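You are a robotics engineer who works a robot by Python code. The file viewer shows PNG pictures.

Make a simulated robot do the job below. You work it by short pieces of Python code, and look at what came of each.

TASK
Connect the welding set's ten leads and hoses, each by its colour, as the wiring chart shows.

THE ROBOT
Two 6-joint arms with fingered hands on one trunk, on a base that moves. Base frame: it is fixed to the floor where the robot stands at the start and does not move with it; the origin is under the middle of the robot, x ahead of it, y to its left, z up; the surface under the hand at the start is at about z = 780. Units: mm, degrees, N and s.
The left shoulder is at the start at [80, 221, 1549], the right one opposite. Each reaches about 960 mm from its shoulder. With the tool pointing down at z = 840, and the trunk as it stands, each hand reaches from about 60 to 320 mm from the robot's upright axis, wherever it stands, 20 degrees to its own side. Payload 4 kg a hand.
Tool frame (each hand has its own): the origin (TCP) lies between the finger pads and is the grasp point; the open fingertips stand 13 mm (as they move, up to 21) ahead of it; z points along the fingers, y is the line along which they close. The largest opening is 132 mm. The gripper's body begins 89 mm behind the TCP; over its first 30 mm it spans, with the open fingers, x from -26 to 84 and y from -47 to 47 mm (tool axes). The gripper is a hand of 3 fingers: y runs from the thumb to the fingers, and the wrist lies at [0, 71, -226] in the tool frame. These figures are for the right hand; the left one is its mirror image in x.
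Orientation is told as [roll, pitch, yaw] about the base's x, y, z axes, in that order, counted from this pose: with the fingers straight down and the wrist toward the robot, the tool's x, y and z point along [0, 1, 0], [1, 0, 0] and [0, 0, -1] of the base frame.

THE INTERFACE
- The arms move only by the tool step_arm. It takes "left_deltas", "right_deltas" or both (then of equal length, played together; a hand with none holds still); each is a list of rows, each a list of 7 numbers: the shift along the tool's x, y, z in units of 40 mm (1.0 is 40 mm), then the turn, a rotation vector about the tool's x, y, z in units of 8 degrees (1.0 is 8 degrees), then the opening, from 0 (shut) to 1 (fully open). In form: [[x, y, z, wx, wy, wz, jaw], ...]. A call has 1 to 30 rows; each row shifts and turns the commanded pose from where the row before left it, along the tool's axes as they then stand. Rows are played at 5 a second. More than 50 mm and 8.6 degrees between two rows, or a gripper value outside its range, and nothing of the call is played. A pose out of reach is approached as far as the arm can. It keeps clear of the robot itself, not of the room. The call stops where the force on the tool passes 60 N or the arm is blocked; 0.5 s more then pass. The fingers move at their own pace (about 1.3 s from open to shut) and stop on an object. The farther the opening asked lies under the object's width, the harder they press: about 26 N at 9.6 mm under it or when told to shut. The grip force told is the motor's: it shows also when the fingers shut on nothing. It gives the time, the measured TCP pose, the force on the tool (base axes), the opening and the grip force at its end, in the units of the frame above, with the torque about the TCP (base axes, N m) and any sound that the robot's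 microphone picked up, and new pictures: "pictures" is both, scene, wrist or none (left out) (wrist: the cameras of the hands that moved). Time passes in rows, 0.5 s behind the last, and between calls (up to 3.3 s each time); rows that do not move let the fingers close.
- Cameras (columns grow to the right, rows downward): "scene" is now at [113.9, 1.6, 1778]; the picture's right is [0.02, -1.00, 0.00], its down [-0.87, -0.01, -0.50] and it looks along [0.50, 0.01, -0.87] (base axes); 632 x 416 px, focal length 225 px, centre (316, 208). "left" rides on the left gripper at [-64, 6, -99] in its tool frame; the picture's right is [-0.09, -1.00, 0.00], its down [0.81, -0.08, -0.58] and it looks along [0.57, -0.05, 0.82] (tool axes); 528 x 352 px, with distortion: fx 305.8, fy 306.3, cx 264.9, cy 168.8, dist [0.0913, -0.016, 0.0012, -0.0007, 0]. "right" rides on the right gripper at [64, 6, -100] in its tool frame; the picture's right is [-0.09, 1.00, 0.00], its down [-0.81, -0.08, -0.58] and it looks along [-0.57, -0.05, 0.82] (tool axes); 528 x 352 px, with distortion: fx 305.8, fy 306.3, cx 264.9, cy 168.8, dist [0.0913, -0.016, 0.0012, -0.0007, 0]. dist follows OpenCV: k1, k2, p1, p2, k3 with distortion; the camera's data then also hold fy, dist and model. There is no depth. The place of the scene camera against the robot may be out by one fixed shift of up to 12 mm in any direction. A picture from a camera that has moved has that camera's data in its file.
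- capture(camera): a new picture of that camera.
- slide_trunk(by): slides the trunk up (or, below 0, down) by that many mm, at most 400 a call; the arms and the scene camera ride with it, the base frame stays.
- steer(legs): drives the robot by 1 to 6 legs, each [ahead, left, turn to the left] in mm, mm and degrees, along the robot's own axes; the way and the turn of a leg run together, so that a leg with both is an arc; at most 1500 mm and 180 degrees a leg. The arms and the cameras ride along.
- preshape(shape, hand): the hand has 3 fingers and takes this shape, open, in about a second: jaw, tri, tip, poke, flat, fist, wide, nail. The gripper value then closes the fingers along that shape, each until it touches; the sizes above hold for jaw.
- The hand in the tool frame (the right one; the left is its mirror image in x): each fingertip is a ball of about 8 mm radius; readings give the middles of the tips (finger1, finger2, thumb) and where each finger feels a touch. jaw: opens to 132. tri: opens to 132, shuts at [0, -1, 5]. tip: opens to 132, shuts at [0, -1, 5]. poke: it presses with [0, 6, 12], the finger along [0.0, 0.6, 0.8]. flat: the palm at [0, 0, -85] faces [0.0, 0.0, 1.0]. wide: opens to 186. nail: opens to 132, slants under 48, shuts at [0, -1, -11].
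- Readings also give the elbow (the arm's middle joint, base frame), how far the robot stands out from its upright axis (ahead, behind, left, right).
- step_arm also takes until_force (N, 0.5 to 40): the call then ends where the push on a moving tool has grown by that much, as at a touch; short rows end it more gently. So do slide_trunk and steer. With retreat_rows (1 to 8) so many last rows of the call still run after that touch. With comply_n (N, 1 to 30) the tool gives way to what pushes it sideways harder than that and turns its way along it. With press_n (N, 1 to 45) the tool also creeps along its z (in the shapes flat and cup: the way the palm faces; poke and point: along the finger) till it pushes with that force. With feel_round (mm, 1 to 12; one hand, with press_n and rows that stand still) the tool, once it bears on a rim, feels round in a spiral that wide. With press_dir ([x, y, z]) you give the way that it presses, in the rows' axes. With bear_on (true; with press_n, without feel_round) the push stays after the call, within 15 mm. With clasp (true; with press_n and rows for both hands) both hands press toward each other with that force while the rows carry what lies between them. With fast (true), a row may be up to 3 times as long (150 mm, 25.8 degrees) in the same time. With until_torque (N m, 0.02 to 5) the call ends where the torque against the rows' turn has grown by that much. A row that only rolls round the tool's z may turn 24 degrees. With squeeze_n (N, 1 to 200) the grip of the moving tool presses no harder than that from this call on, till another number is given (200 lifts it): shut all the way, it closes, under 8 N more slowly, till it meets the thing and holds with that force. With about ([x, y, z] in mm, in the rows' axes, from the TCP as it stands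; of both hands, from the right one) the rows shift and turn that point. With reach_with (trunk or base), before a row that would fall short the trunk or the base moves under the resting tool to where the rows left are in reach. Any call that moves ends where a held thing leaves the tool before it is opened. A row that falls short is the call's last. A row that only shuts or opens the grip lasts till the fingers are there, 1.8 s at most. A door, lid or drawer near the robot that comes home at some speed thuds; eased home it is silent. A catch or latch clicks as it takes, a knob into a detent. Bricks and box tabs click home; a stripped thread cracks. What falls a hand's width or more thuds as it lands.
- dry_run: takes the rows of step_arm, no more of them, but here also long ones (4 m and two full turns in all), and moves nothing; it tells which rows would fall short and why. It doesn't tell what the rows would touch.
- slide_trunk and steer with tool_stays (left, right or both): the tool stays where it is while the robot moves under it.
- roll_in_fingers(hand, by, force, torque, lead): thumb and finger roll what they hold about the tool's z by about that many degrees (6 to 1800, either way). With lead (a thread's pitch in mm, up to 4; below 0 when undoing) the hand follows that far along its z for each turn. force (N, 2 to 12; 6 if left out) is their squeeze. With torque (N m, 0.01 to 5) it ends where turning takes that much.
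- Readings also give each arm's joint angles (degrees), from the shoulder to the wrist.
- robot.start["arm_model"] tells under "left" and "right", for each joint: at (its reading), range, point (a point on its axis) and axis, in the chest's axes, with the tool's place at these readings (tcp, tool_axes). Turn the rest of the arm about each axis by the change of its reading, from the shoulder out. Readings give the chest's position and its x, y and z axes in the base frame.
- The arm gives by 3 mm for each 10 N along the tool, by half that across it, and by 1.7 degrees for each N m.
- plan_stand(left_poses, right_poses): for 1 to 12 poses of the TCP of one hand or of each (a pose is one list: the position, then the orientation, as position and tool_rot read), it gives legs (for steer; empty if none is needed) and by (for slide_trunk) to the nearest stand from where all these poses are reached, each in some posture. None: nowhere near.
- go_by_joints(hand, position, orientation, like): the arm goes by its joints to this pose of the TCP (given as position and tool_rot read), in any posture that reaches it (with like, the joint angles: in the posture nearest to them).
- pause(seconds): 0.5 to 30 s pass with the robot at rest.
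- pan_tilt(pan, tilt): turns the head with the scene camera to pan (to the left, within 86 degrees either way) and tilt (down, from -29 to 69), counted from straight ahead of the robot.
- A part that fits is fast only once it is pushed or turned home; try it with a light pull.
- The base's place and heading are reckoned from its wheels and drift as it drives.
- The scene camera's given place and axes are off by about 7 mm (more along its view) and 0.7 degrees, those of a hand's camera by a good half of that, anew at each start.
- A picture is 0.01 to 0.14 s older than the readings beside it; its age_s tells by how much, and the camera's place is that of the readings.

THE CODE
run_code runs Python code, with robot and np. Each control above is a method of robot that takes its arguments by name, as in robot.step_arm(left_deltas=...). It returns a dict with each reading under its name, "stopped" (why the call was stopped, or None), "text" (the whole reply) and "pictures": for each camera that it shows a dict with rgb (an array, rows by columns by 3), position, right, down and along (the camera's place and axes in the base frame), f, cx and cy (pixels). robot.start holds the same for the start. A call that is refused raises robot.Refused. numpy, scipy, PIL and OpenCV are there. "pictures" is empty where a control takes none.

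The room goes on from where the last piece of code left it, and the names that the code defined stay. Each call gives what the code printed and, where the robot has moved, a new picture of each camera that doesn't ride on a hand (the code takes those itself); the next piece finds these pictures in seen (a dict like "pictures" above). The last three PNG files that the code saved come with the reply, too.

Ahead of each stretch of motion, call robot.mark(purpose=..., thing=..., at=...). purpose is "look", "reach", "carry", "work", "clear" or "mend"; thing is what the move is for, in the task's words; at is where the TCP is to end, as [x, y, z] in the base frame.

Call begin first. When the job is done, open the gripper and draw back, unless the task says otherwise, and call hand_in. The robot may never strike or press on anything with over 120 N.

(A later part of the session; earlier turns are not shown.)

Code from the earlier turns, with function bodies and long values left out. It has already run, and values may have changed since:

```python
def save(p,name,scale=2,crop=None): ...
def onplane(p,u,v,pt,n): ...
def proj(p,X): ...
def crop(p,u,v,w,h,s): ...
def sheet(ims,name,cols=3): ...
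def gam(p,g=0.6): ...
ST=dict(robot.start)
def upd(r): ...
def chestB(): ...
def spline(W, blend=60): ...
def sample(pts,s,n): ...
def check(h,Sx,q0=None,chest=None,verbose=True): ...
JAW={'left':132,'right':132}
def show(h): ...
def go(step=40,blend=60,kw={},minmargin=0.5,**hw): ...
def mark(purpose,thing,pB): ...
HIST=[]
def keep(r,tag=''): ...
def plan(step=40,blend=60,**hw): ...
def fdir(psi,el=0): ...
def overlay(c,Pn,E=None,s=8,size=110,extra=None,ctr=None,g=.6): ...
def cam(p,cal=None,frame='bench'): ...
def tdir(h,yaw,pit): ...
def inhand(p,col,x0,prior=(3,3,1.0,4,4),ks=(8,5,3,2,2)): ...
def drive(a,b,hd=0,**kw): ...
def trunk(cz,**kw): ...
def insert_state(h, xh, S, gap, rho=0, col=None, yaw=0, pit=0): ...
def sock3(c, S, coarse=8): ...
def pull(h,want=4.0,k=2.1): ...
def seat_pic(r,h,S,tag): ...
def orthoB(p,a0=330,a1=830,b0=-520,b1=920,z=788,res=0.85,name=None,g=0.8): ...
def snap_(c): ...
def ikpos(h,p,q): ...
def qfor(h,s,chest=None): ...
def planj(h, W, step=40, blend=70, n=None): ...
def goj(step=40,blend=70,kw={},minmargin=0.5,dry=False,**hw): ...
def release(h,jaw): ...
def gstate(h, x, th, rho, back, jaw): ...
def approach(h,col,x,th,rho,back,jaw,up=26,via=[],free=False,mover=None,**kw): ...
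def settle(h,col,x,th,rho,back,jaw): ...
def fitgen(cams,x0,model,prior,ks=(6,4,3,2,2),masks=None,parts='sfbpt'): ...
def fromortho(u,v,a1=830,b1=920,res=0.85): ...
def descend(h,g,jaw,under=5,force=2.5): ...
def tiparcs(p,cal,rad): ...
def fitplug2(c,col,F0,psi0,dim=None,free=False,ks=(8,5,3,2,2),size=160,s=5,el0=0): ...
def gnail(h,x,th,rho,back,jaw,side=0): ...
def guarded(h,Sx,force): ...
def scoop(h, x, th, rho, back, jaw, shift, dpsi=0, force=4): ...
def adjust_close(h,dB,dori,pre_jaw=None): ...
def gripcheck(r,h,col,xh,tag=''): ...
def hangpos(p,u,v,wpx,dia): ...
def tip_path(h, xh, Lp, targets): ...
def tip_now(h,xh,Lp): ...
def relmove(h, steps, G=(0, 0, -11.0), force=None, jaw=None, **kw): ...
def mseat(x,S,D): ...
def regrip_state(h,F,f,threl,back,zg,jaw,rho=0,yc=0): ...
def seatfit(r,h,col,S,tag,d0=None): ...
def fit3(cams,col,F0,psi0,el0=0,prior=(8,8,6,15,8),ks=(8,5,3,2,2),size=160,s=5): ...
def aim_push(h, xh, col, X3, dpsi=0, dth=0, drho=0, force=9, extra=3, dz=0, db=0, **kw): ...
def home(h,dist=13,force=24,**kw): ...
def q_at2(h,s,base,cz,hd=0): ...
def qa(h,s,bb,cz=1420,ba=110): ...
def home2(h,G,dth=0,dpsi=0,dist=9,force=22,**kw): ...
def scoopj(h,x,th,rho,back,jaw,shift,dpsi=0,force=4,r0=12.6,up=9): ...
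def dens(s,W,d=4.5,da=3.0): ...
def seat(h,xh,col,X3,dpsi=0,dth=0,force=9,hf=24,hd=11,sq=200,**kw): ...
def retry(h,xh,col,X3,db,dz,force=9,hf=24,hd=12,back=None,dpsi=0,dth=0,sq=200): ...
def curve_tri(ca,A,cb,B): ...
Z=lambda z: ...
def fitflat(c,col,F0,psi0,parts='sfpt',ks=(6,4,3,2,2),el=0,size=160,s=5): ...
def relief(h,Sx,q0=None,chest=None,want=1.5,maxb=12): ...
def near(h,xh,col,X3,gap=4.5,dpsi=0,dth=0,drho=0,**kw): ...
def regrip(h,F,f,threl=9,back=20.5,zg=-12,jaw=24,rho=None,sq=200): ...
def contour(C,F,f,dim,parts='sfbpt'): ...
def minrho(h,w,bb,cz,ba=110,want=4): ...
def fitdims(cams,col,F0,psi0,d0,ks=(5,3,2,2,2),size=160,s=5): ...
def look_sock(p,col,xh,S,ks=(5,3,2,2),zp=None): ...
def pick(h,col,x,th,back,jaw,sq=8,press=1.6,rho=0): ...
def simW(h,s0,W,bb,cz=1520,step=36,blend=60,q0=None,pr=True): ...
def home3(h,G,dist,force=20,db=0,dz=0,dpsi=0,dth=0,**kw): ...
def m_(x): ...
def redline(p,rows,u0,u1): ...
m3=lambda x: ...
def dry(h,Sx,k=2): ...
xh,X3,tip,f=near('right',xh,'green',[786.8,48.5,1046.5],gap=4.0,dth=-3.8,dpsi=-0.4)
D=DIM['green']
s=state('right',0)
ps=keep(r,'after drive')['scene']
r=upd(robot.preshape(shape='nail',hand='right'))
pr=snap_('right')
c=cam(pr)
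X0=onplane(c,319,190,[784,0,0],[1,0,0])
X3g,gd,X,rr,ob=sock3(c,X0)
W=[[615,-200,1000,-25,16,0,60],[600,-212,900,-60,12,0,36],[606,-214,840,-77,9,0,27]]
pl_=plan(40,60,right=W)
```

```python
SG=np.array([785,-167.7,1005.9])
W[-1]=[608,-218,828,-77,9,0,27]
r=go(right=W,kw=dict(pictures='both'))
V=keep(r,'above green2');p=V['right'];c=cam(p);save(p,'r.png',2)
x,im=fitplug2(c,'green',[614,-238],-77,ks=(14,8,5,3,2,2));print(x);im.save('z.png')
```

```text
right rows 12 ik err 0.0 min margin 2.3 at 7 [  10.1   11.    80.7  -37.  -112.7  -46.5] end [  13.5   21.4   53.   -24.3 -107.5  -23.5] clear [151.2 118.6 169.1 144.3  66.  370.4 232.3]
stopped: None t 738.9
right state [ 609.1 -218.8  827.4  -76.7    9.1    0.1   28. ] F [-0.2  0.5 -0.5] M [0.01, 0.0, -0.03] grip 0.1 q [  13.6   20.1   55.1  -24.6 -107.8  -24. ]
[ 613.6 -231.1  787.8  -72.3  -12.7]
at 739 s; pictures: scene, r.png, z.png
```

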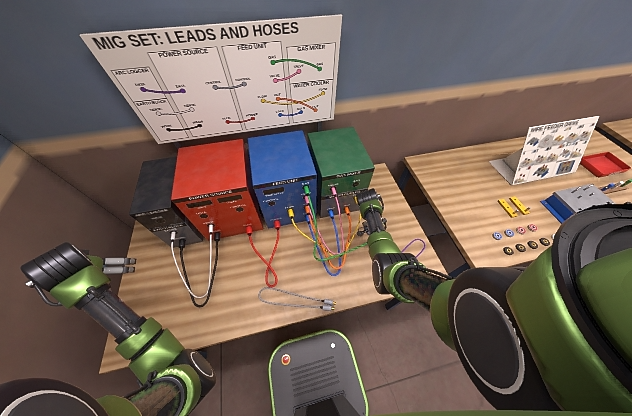

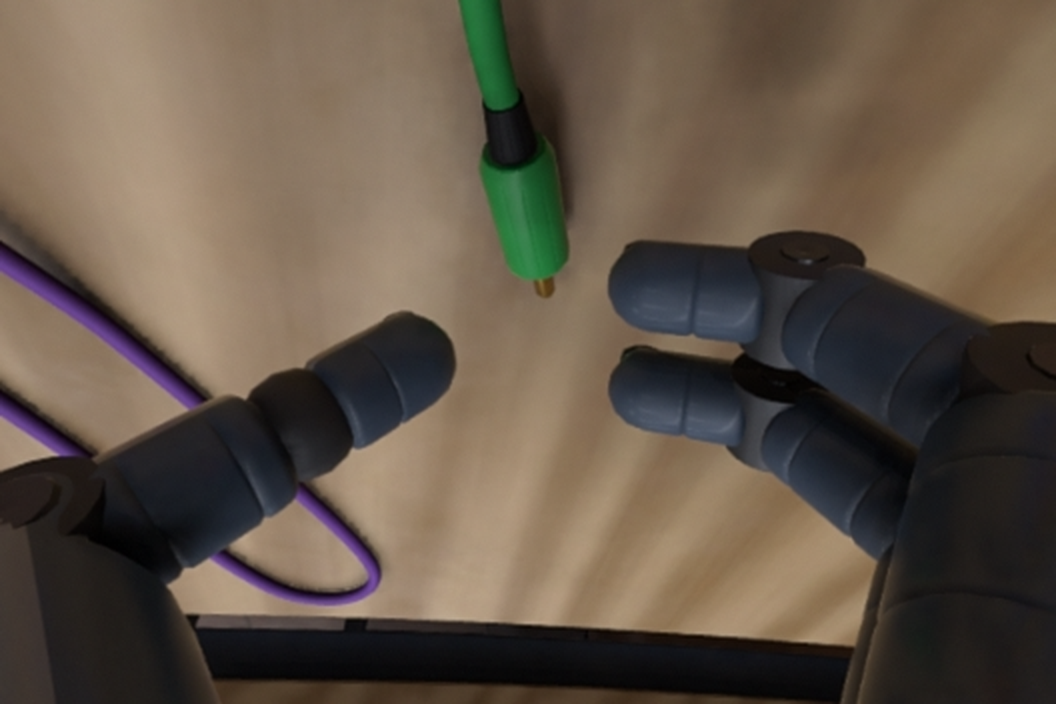

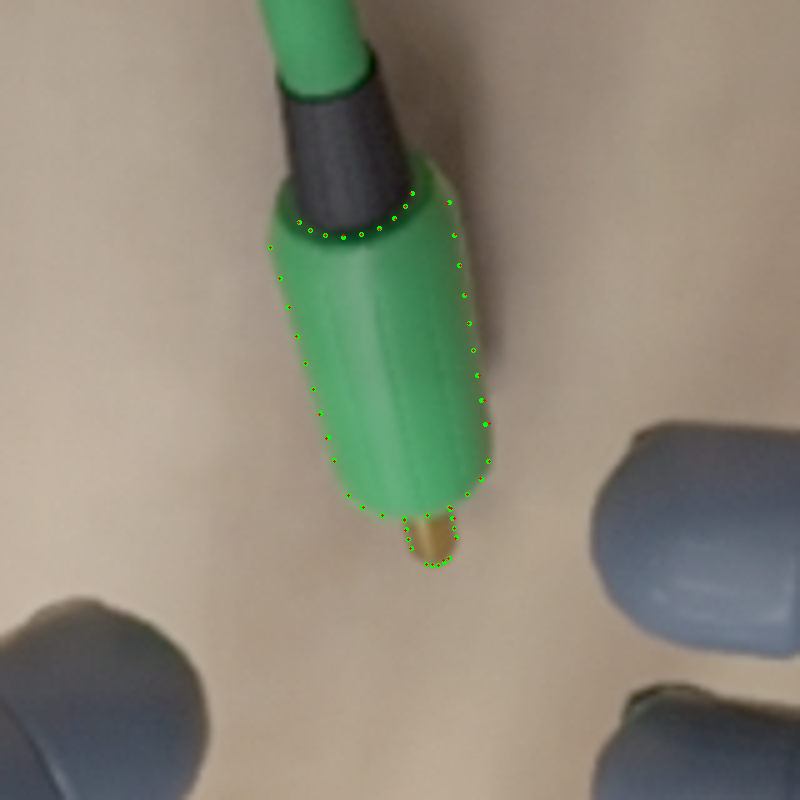

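```python
print(ST['right_fingertips'])
print([ (p['tag'],p['tips'].tolist()) for p in HIST if 'closed' in p.get('tag','') and p.get('hand')=='right'][-4:])
F=x[:3];f=fdir(x[3],x[4])
g=regrip_state('right',F,f,8,19.5,-9.3,27);print(g, gnail('right',[x[0],x[1],x[2]-19.5*np.sin(np.radians(x[4])),x[3]],x[4]+8,0,19.5,27))
```

```text
[[11.5, 22.1, -10.9], [-12.2, 22.6, -10.0], [0.2, -23.0, -11.9]]
[('yellow closed', [[11.8, 17.1, -11.4], [-12.1, 17.0, -11.7], [0.1, -16.8, -14.1]]), ('green closed', [[11.8, 14.8, -11.9], [-12.4, 15.2, -11.8], [0.2, -14.5, -14.6]]), ('green closed', [[11.7, 9.8, 5.0], [-12.3, 8.8, 5.5], [0.5, -7.5, 3.7]]), ('green closed', [[12.0, 14.4, 4.0], [-12.0, 15.1, 5.2], [-0.5, -14.4, 3.2]])]
[ 607.6 -212.3  782.8  -72.3   -4.7    0.    27. ] [ 607.3 -211.5  778.   -72.3   -4.7    0.    27. ]
at 739 s; pictures: none, as the robot has not moved
```

```python
mark('reach','free green plug',g)
xh=pick('right','green',x,-4.7,19.5,27,sq=13,press=-0.5)
print(xh)
```

```text
right rows 16 ik err 6.8 min margin -22.6 at 15 [ 17.6  48.3  -7.6 -18.7 -77.2 -26.5] end [ 17.6  48.3  -7.6 -18.7 -77.2 -26.5] clear [144.7 110.  168.8 161.1  54.7 297.8 178. ]
Traceback (most recent call last):
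  File "code288", line 2, in <module>
    xh=pick('right','green',x,-4.7,19.5,27,sq=13,press=-0.5)
  File "code171", line 4, in pick
    r=descend(h,gnail(h,xg,th,rho,back,jaw),jaw,force=3)
  File "code61", line 16, in descend
    Q,e,mg=check(h,np.array(Sx));assert e<2 and mg>0
                                        ^^^^^^^^^^^^
AssertionError
at 739 s; pictures: none, as the robot has not moved
```

```python
gg=gnail('right',[x[0],x[1],x[2]-19.5*np.sin(np.radians(x[4])),x[3]],-4.7,0,19.5,27)
xh0=[-19.5,0,-13,0,8]
gi=insert_state('right',xh0,SG,16.3+14,0,pit=0.5);print(gi)
WC=[[606,-211,810,-68,0,0,0],[608,-205,870,-45,6,0,0],[640,-190,950,-18,8,0,0],[695,-170,988,-2,8.5,0,0],gi]
cp,C=chestB()
for cz in (1500,1490,1480):
    ch=(cp+[0,0,cz-ST['chest position'][2]],C)
    print(cz);Q,e,mg=check('right',[gg-[0,0,3,0,0,0,0]],chest=ch)
    Sx=sample(*spline(np.vstack([gg,WC]),40),14);check('right',Sx,q0=Q[0],chest=ch)
```

```text
[ 737.3 -167.7  990.2    0.     8.5    0.     0. ]
1500
right rows 1 ik err 0.0 min margin 10.0 at 0 [ 17.5  33.7  25.  -18.7 -94.9 -32.3] end [ 17.5  33.7  25.  -18.7 -94.9 -32.3] clear [144.7 110.  168.8 162.7  54.7 318.3 195.2]
right rows 14 ik err 0.0 min margin 7.6 at 3 [  12.4   16.4   66.1  -32.  -107.4  -49.2] end [  4.9  21.6  82.5 -39.2 -91.5 -97.3] clear [ 37.4  58.5 106.5  32.7  56.6 335.  207.3]
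1490
right rows 1 ik err 0.0 min margin 15.8 at 0 [ 17.5  30.6  32.6 -18.9 -99.2 -33.8] end [ 17.5  30.6  32.6 -18.9 -99.2 -33.8] clear [144.7 110.  168.8 162.7  54.6 326.7 202.4]
right rows 14 ik err 0.0 min margin 6.0 at 2 [  13.7   18.7   61.6  -28.6 -109.   -44.3] end [  4.9  21.9  83.8 -39.2 -92.7 -98.3] clear [ 37.4  58.5 106.5  32.7  56.6 340.1 211.6]
1480
right rows 1 ik err 0.0 min margin 12.6 at 0 [  17.5   28.6   38.   -19.1 -102.4  -34.9] end [  17.5   28.6   38.   -19.1 -102.4  -34.9] clear [144.7 110.  168.8 162.7  54.7 332.9 207.5]
right rows 14 ik err 0.0 min margin 4.3 at 2 [  13.7   18.2   64.1  -28.9 -110.7  -45.3] end [  4.9  22.1  85.1 -39.2 -93.9 -99.2] clear [ 37.4  58.5 106.5  32.7  56.6 344.5 215.3]
at 739 s; pictures: none, as the robot has not moved
```

```python
trunk(ST['chest position'][2]-18);show('right')
xh=pick('right','green',x,-4.7,19.5,27,sq=13,press=-0.5)
print(xh)
```

```text
stopped: None t 740.0
chest [153.9, 132.2, 1500.0]
right state [ 607.5 -217.6  808.9  -76.7    9.1    0.1   27.4] F [-0.8 -1.  -0.1] M [0.01, 0.0, 0.01] grip 0.0 q [  13.6   20.2   54.6  -24.5 -107.4  -23.9]
right rows 16 ik err 0.0 min margin 7.0 at 15 [ 17.5  35.1  22.  -18.6 -93.3 -31.8] end [ 17.5  35.1  22.  -18.6 -93.3 -31.8] clear [144.7 110.  168.8 162.6  54.6 314.6 192.4]
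stopped: stopped in row 15 (right hand): the force on the tool changed by as much as was asked; the commanded pose now lies on the row's line, as far along as the tool got t 743.5
   stopped in row 15 (right hand): the force on the tool changed by as much as was asked; the commanded pose now lies on the row's line, as far along as the tool got
right state [ 606.8 -212.2  778.5  -72.5   -4.6   -0.1   27.7] F [ 0.2 -0.3  0.9] M [0.0, -0.01, 0.03] grip 0.1 q [ 17.7  29.7  34.1 -18.9 -99.7 -34. ]
   touch [None, None, [-5.3, -21.6, -1.0]]
[ 611.9 -232.2  787.8  -72.2  -12. ]
   along -31.3 side 23.5 up 1.4
   along -8.4 side 22.7 up 0.4
   along -19.9 side -21.8 up 2.6
tip heights [789.2 788.2 790.4]
stopped: None t 745.9
right state [ 607.8 -212.   779.7  -72.5   -4.6    0.    12.6] F [ 0.2 -0.5 -0.3] M [0.01, -0.04, 0.01] grip 13.3 q [  17.8   29.2   35.2  -19.  -100.1  -34.3]
   touch [[10.7, 7.7, -14.0], [-11.1, 8.7, -11.1], [-1.0, -7.1, -14.2]] tips [[11.4, 12.1, -10.7], [-11.7, 13.0, -11.9], [0.1, -13.2, -12.3]] front 739.6
   inhand [-14.9  -0.7 -14.1  -5.2  15.5] axis beyond tips [-10.2, -3.2, -5.2] tips [[11.4, 12.1, -10.7], [-11.7, 13.0, -11.9], [0.1, -13.2, -12.3]] touch [[10.7, 7.7, -14.0], [-11.1, 8.7, -11.1], [-1.0, -7.1, -14.2]]
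[-14.9  -0.7 -14.1  -5.2  15.5]
at 746 s; pictures: scene, z2.png
```

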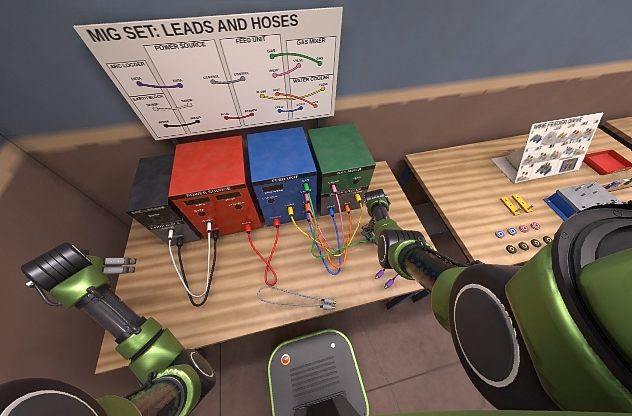

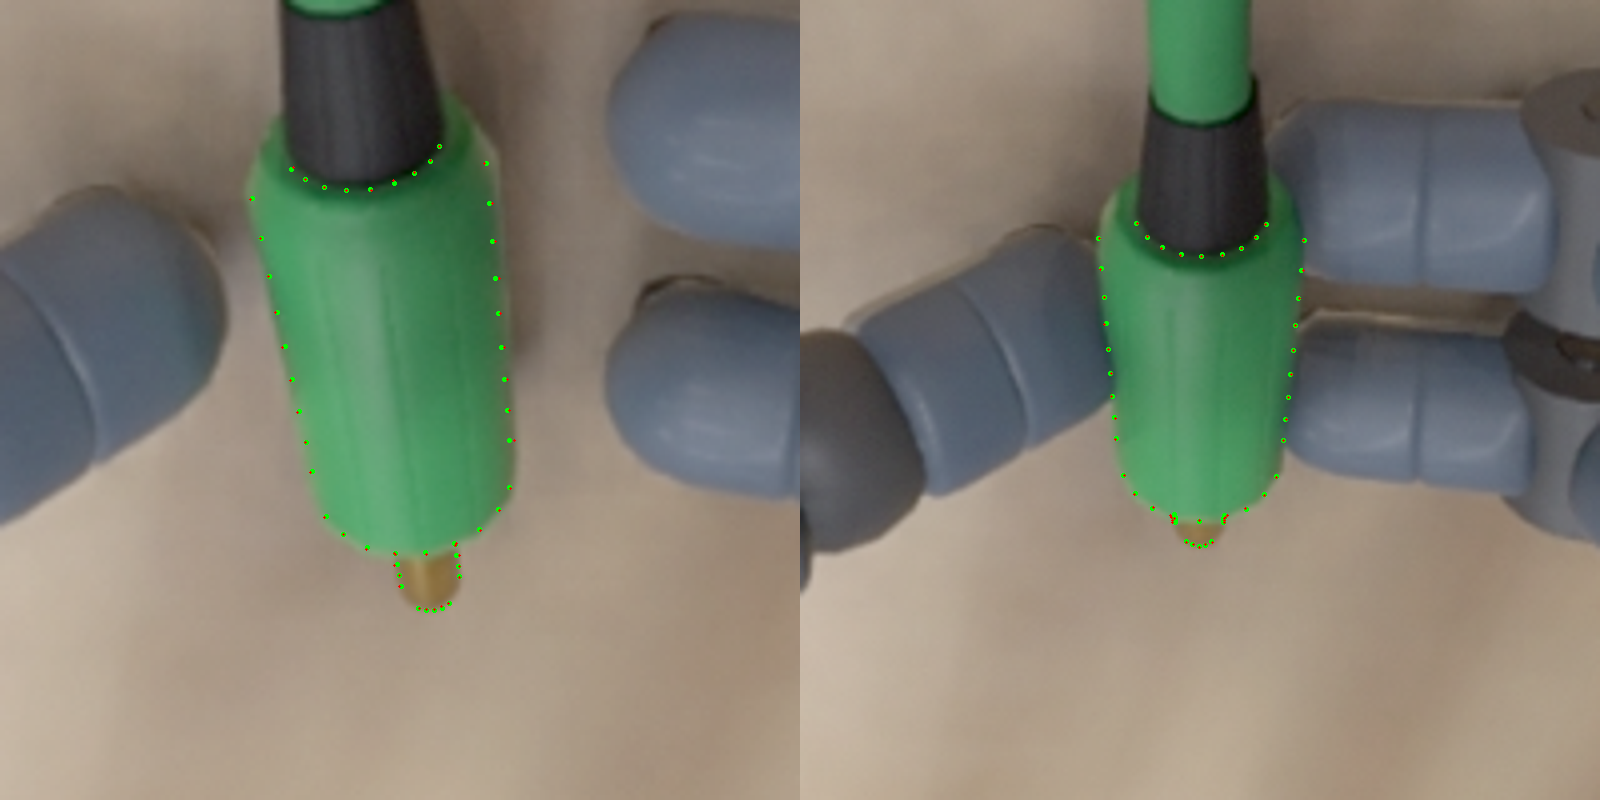

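```python
pr=snap_('right');x1,sd,im=inhand(pr,'green',xh,prior=(5,5,5,5,8));print(x1,sd,ST['right_fingertips'],ST['right_gripper_width'])
pp=[p for p in HIST if p.get('tag')=='at green'][-1]
x0,sd,im0=inhand(pp,'green',[-19.5,0,-10,0,8],prior=(5,5,5,5,8));print(x0,sd)
save(pr,'r.png',2);sheet([im0,im],'z.png',2)
```

```text
[-15.   -0.7 -14.   -5.3  15.4] [0.5 0.1 0.4 0.2 0.3] [[11.4, 12.1, -10.7], [-11.7, 13.0, -11.9], [0.1, -13.2, -12.3]] 12.6
[-16.7  -1.3 -12.9   0.1   8.9] [0.5 0.1 0.4 0.2 0.3]
at 746 s; pictures: r.png, z.png
```

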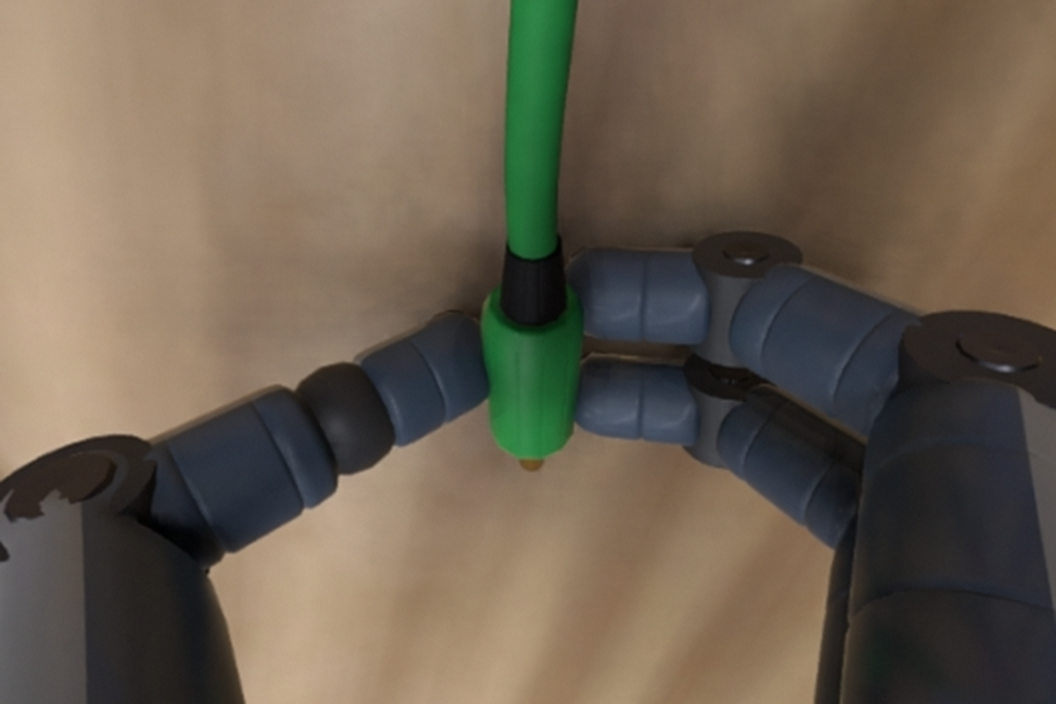

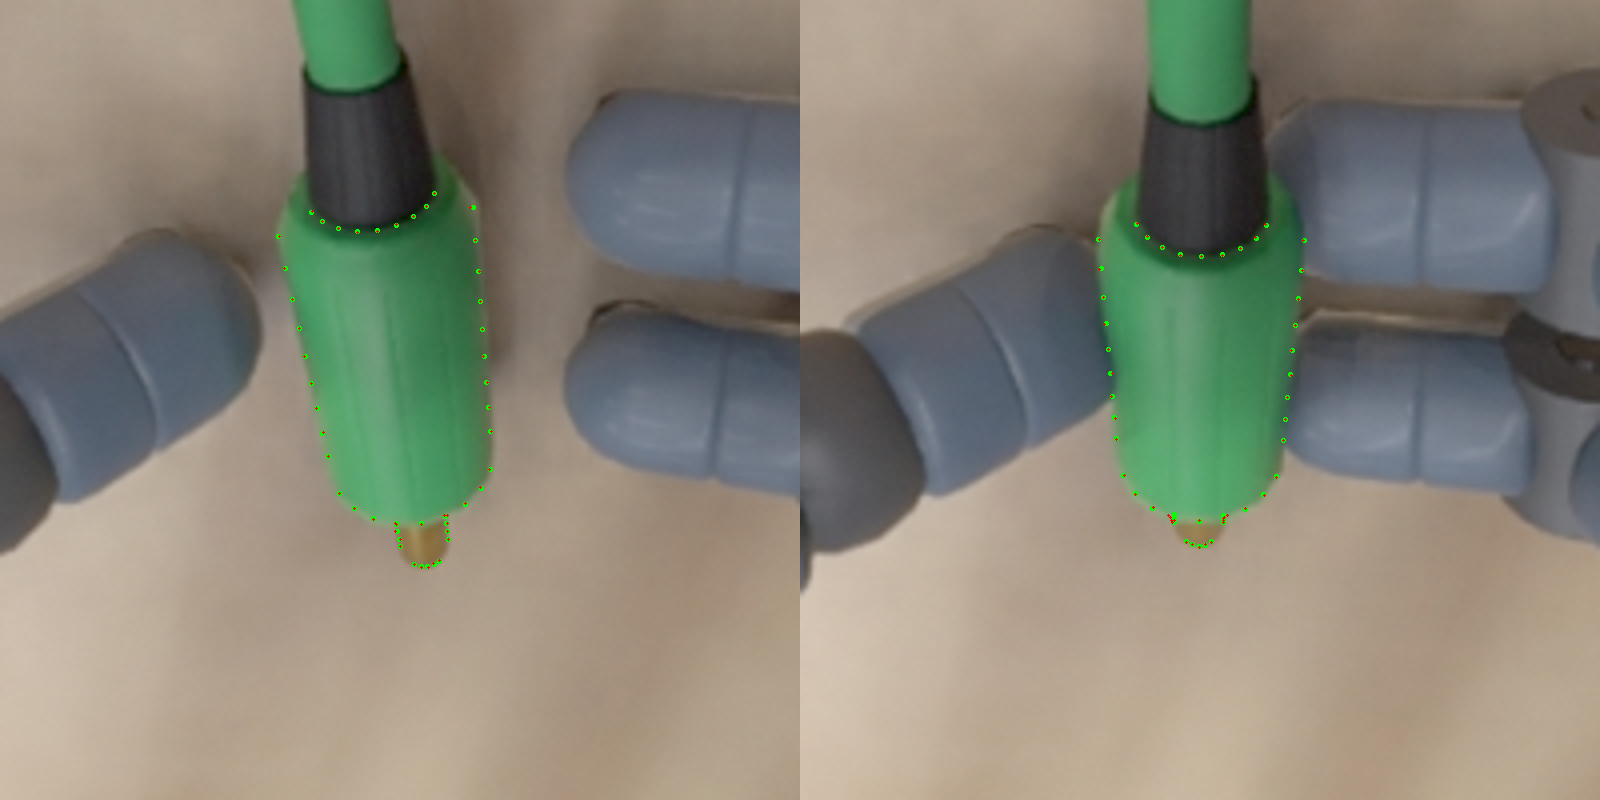

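```python
xh=np.array([-16.5,-0.7,-12.2,-5.3,14.5])
gi=insert_state('right',xh,SG,16.3+15,0,pit=0);print(gi)
WC=[[607,-210,810,-68,0,0,0],[609,-204,870,-44,8,0,0],[640,-190,948,-15,13,0,0],[695,-170,988,3,14.5,0,0],gi]
mark('carry','green gas hose plug to the gas mixer GAS socket',gi)
r=go(step=28,blend=40,right=WC,kw=dict(pictures='both'))
V=keep(r,'green2 pre')
save(V['right'],'r.png',2)
xh,X3,tip,f=look_sock(V['right'],'green',xh,SG)
print(ST['right_fingertips'],ST['right_gripper_width'])
```

```text
[ 740.8 -168.2  990.     5.3   14.5    0.     0. ]
right rows 20 ik err 0.0 min margin 7.4 at 3 [  13.3   18.7   60.7  -29.  -107.6  -43.7] end [  5.9  17.6  88.2 -36.7 -84.5 -99.2] clear [ 45.4  69.6 112.7  29.2  55.5 333.9 206.5]
stopped: None t 750.4
right state [ 739.5 -168.4  990.7    5.1   14.4    0.2   12.2] F [ 0.1 -0.4  0.5] M [0.02, -0.03, -0.02] grip 13.1 q [  6.   16.9  89.8 -36.5 -85.2 -99.6]
inhand [-15.6  -1.  -13.8  -6.2  13.9] | socket [ 785.  -167.3 1005.4] by size [ 785.1 -167.3 1005.4] good 0.81 | tip [ 767.1 -168.5 1008.1] dir [-1.1  0.4] | miss [17.9  1.1 -2.7] [18.   1.1 -2.8]
[[11.4, 14.0, -11.0], [-11.7, 13.0, -11.9], [0.1, -13.2, -12.3]] 12.2
at 750 s; pictures: scene, r.png, z.png
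```

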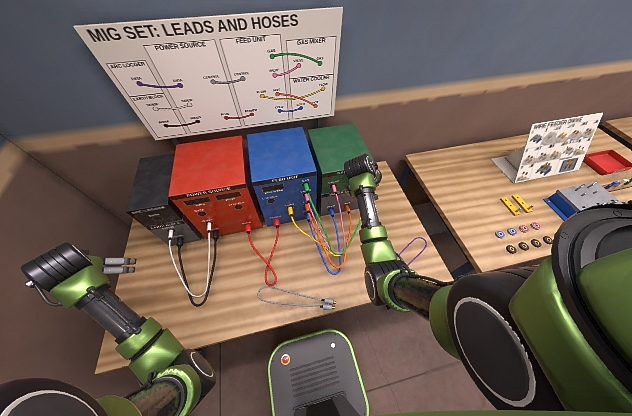

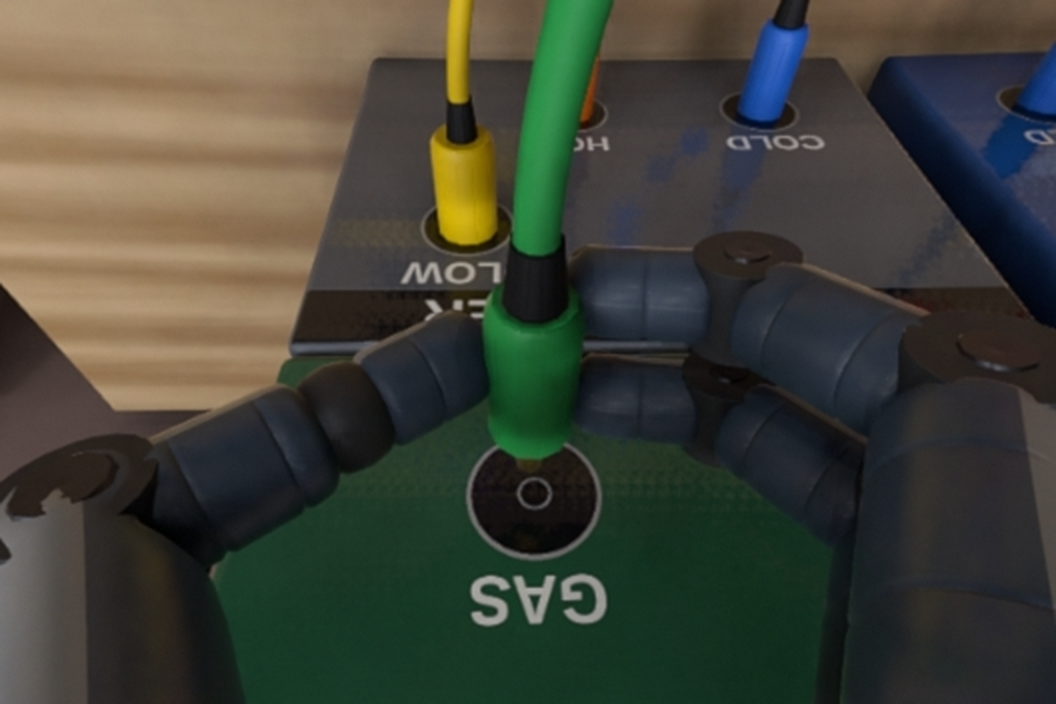

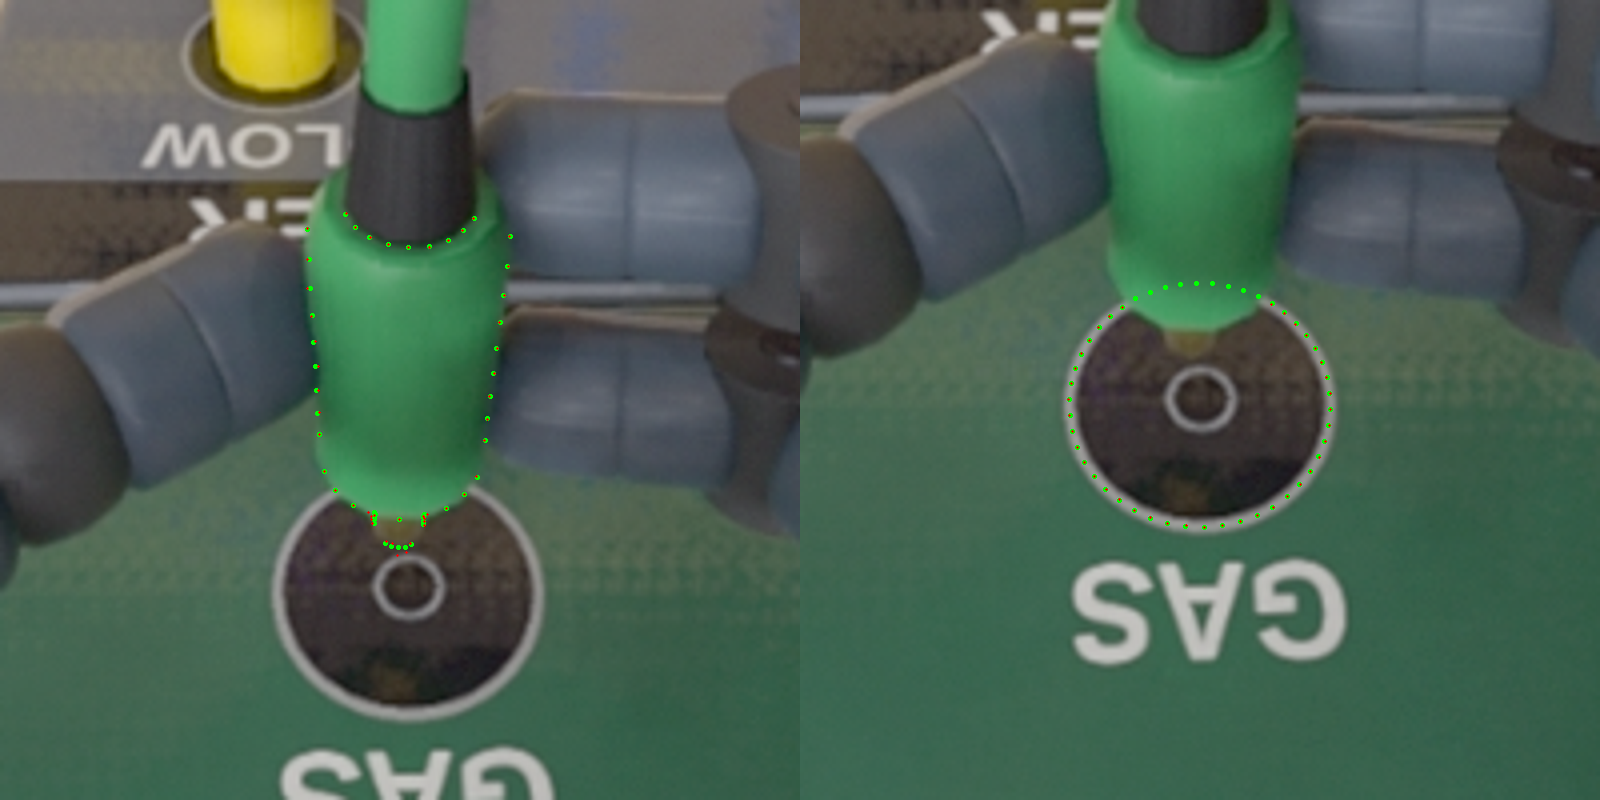

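```python
mark('work','green plug into the gas mixer GAS socket',[768,-167,988])
xh,X3,tip,f=near('right',xh,'green',[785.1,-167.1,1005.1],gap=4.0,dpsi=1.0)
p=HIST[-1];c=cam(p);uv=proj(c,np.array([X3]))[0];print(uv)
crop(gam(c,.5),uv[0],uv[1]-6,60,60,16).save('c.png')
```

```text
stopped: None t 751.4
right state [ 753.5 -168.   987.     6.1   14.4    0.    12.2] F [0.5 0.  0.8] M [-0.01, -0.01, -0.02] grip 13.2 q [  5.9  18.8  86.5 -36.3 -83.6 -99.5]
   touch [[10.2, 8.9, -13.6], [-10.8, 8.3, -10.8], [-1.1, -7.5, -12.7]] tips [[11.4, 14.0, -11.0], [-11.7, 13.0, -11.9], [0.1, -13.2, -12.3]] front 770.6
inhand [-14.5  -0.9 -14.8  -6.1  14.6] | socket [ 785.1 -167.7 1004.5] by size [ 785.3 -167.7 1004.4] good 0.79 | tip [ 780.4 -167.5 1004.9] dir [-0.  -0.2] | miss [ 4.7 -0.2 -0.5] [ 4.9 -0.2 -0.6]
[263.5 236.1]
at 751 s; pictures: scene, z.png, c.png
```

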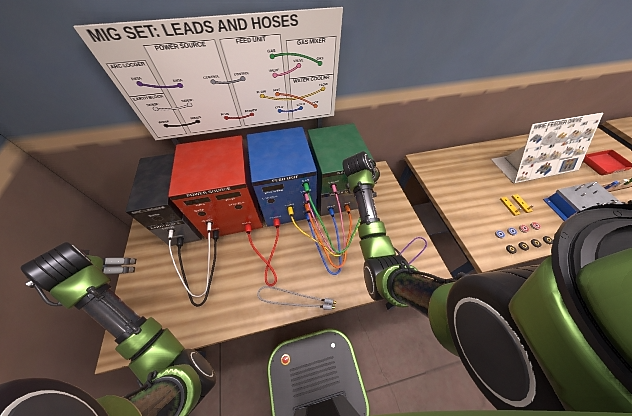

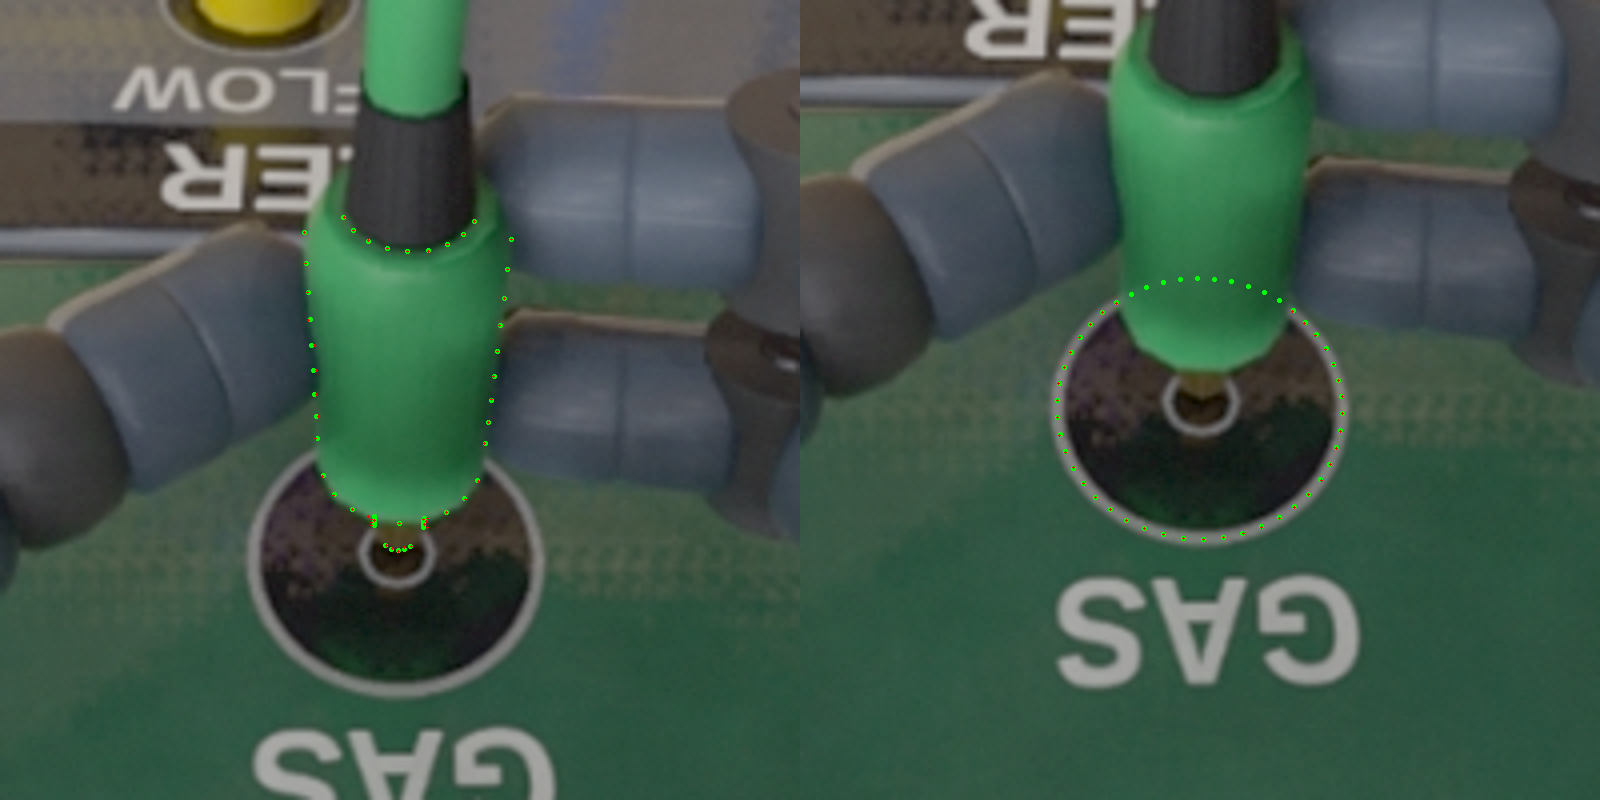

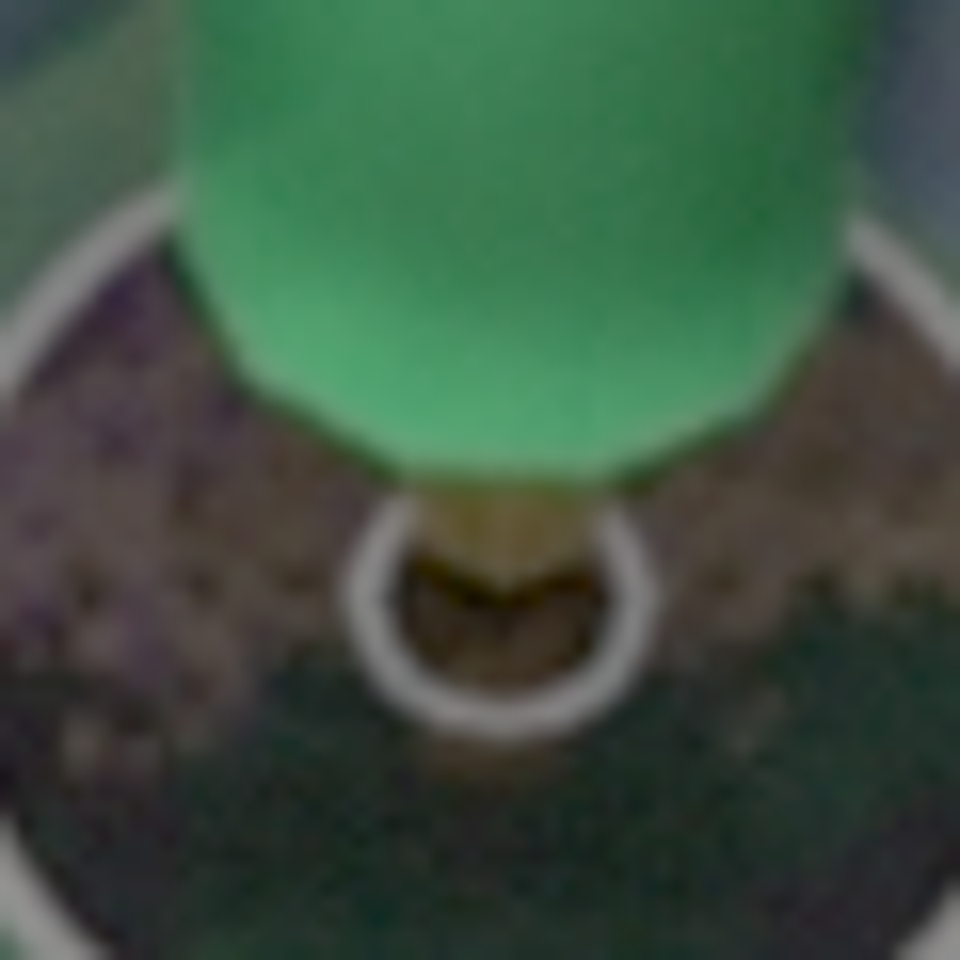

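```python
G=np.array(xh[:3])+tdir('right',xh[3],xh[4])*16.3
r=relmove('right',[[1.5,0,-0.1,0,0,0]]+[[1.8,0,0,0,0,0]]*10,G,6)
V=keep(r,'green2 push');p=V['right'];c=cam(p)
X3b,gd,X,rr,ob=sock3(c,X3);print(X3b,X,gd)
xs,sd,obs=fitgen([c],[9,0,0,0,0],lambda x:mseat(x,X3b,D),[5,4,4,.3,.3],(5,3,2,2),parts='sfb');print(xs,sd)
x,sd,im=inhand(p,'green',xh);print(x)
sheet([overlay(c,contour(c['position'],*mseat(xs,X3b,D),'sfb')[0],obs[0][0],s=5,size=160),im],'c.png',2)
```

```text
stopped: stopped in row 8 (right hand): the force on the tool changed by as much as was asked; the commanded pose now lies on the row's line, as far along as the tool got t 753.5
   stopped in row 8 (right hand): the force on the tool changed by as much as was asked; the commanded pose now lies on the row's line, as far along as the tool got
right state [ 763.4 -165.7  987.5    6.1   14.5    0.    12.1] F [-0.2 -0.4  1.3] M [0.01, -0.05, -0.01] grip 13.2 q [  5.8  20.1  84.7 -36.3 -83.1 -99. ]
   touch [[11.5, 8.1, -13.5], [-11.6, 7.5, -11.7], [-0.9, -7.4, -13.8]] tips [[11.4, 14.0, -11.0], [-12.1, 12.6, -11.8], [0.1, -13.2, -12.3]] front 778.7
[ 785.4 -166.7 1004.7] [ 785.3 -166.7 1004.7] 0.6875
[6.9 0.2 0.2 0.1 0.2] [0.5 0.3 0.5 0.1 0.2]
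[-14.8  -1.1 -15.7  -6.3  12.6]
at 754 s; pictures: scene, c.png
```

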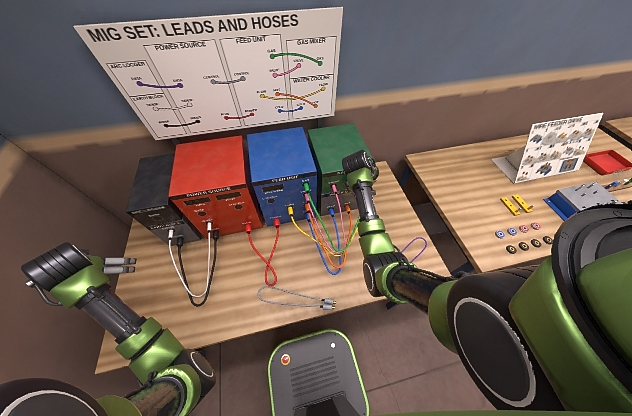

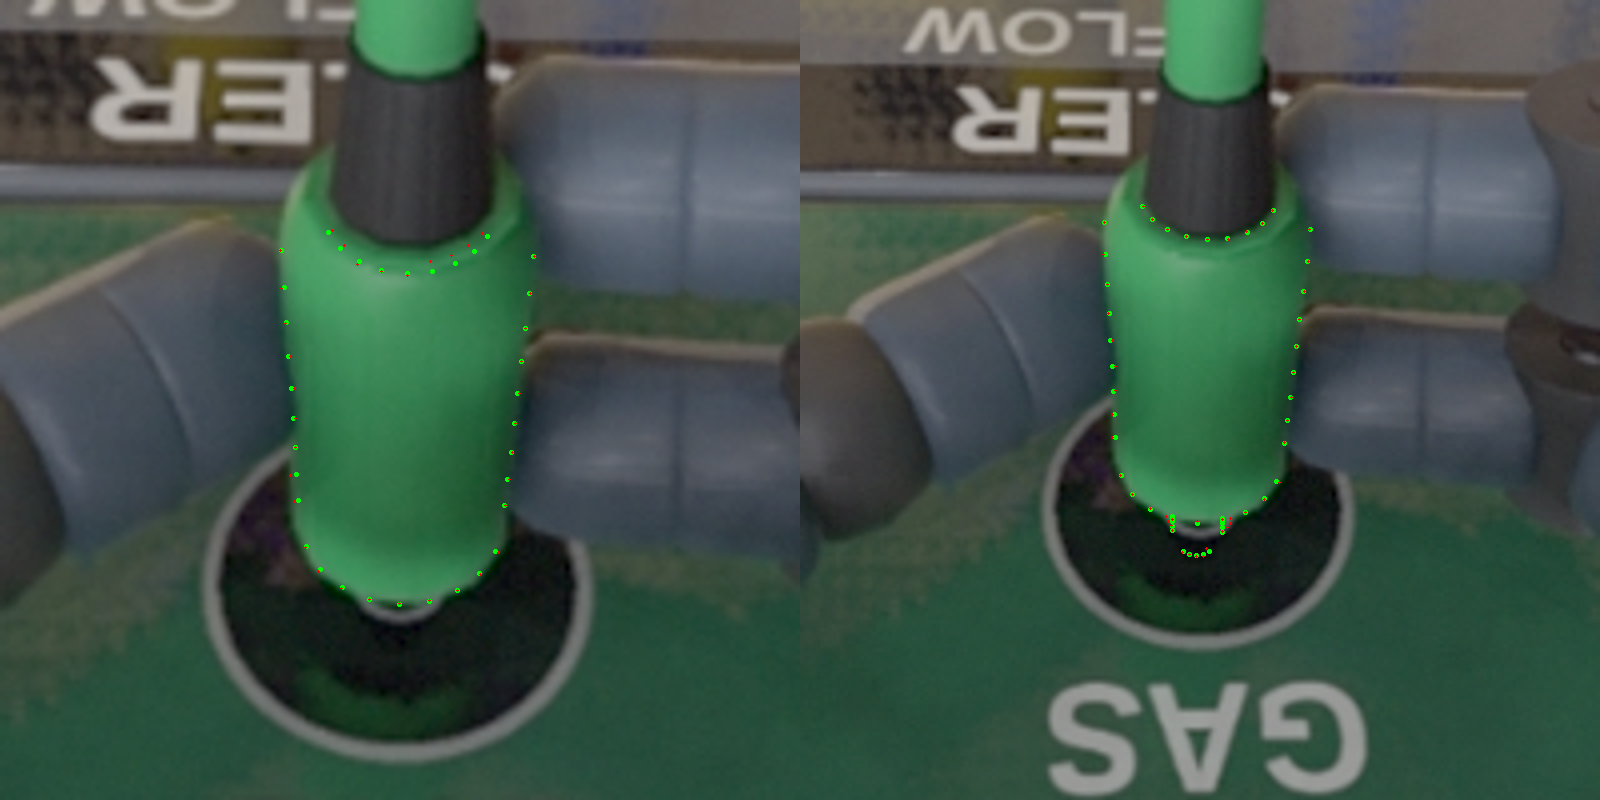

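```python
G=np.array(x[:3])
r,ok=home3('right',G,7.5,force=12,dz=0.6,squeeze_n=16)
V=keep(r,'green2 push2');p=V['right'];c=cam(p)
X3b,gd,X,rr,ob=sock3(c,X3b);print(X3b,X,gd)
xs,sd,obs=fitgen([c],[11,0,2.5,0,0],lambda x:mseat(x,X3b,D),[5,4,4,.3,.3],(3,2,2),parts='sfb');print(xs,sd)
x,sd,im=inhand(p,'green',x);print(x)
sheet([overlay(c,contour(c['position'],*mseat(xs,X3b,D),'sfb')[0],obs[0][0],s=5,size=160),im],'c.png',2)
```

```text
stopped: None t 755.0
right state [ 764.4 -166.5  988.     6.    14.4    0.    11.5] F [-8.4  0.1  1.2] M [-0.01, -0.14, -0.04] grip 15.8 q [  5.7  20.9  83.4 -36.4 -82.9 -98.8]
   touch [[12.1, 7.4, -13.7], [-10.9, 7.3, -12.4], [-1.4, -7.5, -13.6]] tips [[12.3, 13.4, -10.7], [-12.1, 12.6, -11.8], [0.1, -13.2, -12.3]] front 781.5
   snapped False
[ 784.8 -166.9 1004.6] [ 785.4 -166.8 1004.2] 0.6041666666666666
[10.4 -0.1  3.9 -0.   0.4] [0.5 0.2 0.5 0.1 0.2]
[-14.7  -0.9 -15.8  -6.1  12.4]
at 755 s; pictures: scene, c.png
```

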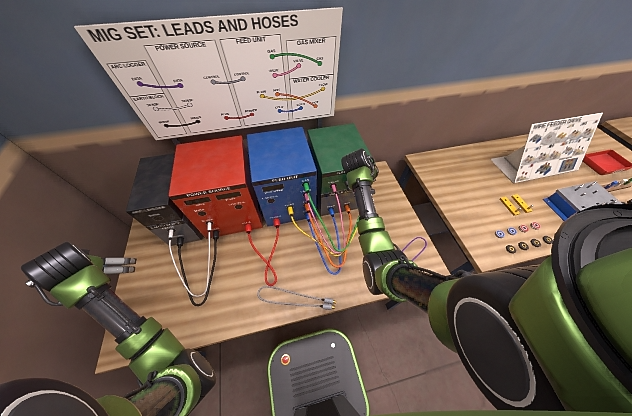

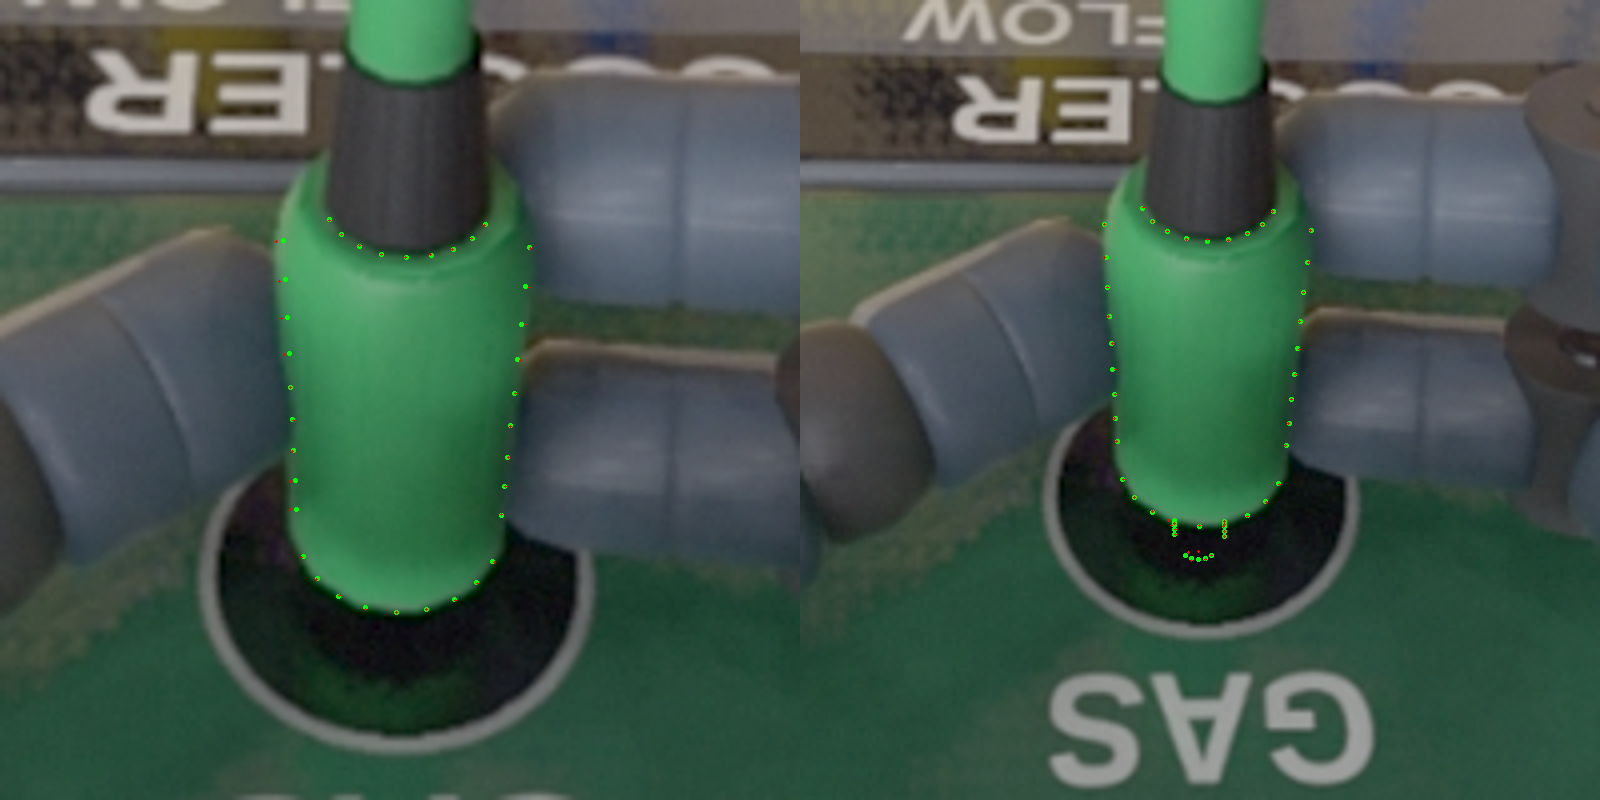

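```python
F,f,_=mseat([9.5,0,4.2,0,0.2],X3b,D);print(F,f)
r=regrip('right',F,f,threl=6,back=20,zg=-12.8,jaw=24)
V=keep(r,'green2 regrip');p=V['right'];c=cam(p)
X3b,gd,X,rr,ob=sock3(c,X3b);print(X3b,X,gd)
xs,sd,obs=fitgen([c],[9,0,4,0,0],lambda x:mseat(x,X3b,D),[5,4,4,.3,.3],(5,3,2,2),parts='sfb');print(xs,sd)
x,sd,im=inhand(p,'green',[-18,0,-13,0,6],prior=(4,4,3,5,6));print(x,ST['right_fingertips'],r.get('right_touch'))
sheet([overlay(c,contour(c['position'],*mseat(xs,X3b,D),'sfb')[0],obs[0][0],s=5,size=160),im],'c.png',2)
```

```text
[ 778.  -166.9 1004.3] [1.  0.  0.1]
stopped: None t 757.5
right state [ 761.6 -166.1  989.9    0.2   10.1    0.2   12.3] F [-0.3  1.9 -0.7] M [-0.07, 0.0, -0.03] grip 26.2 q [  4.9  23.7  80.3 -38.8 -89.9 -96. ]
   want [ 760.3 -166.9  990.2    0.    10.2    0.    24. ]
[ 784.9 -166.4 1004.8] [ 784.8 -166.4 1004.9] 0.6666666666666666
[11.5 -2.9  1.8  0.1  0.3] [0.5 0.2 0.5 0.1 0.3]
[-18.3   0.8 -13.8  -2.8  10.6] [[11.5, 13.6, -11.5], [-12.0, 14.5, -11.9], [0.3, -13.7, -14.1]] [[11.1, 9.7, -13.8], [-10.0, 9.1, -11.4], [0.7, -7.3, -14.3]]
at 758 s; pictures: scene, c.png
```

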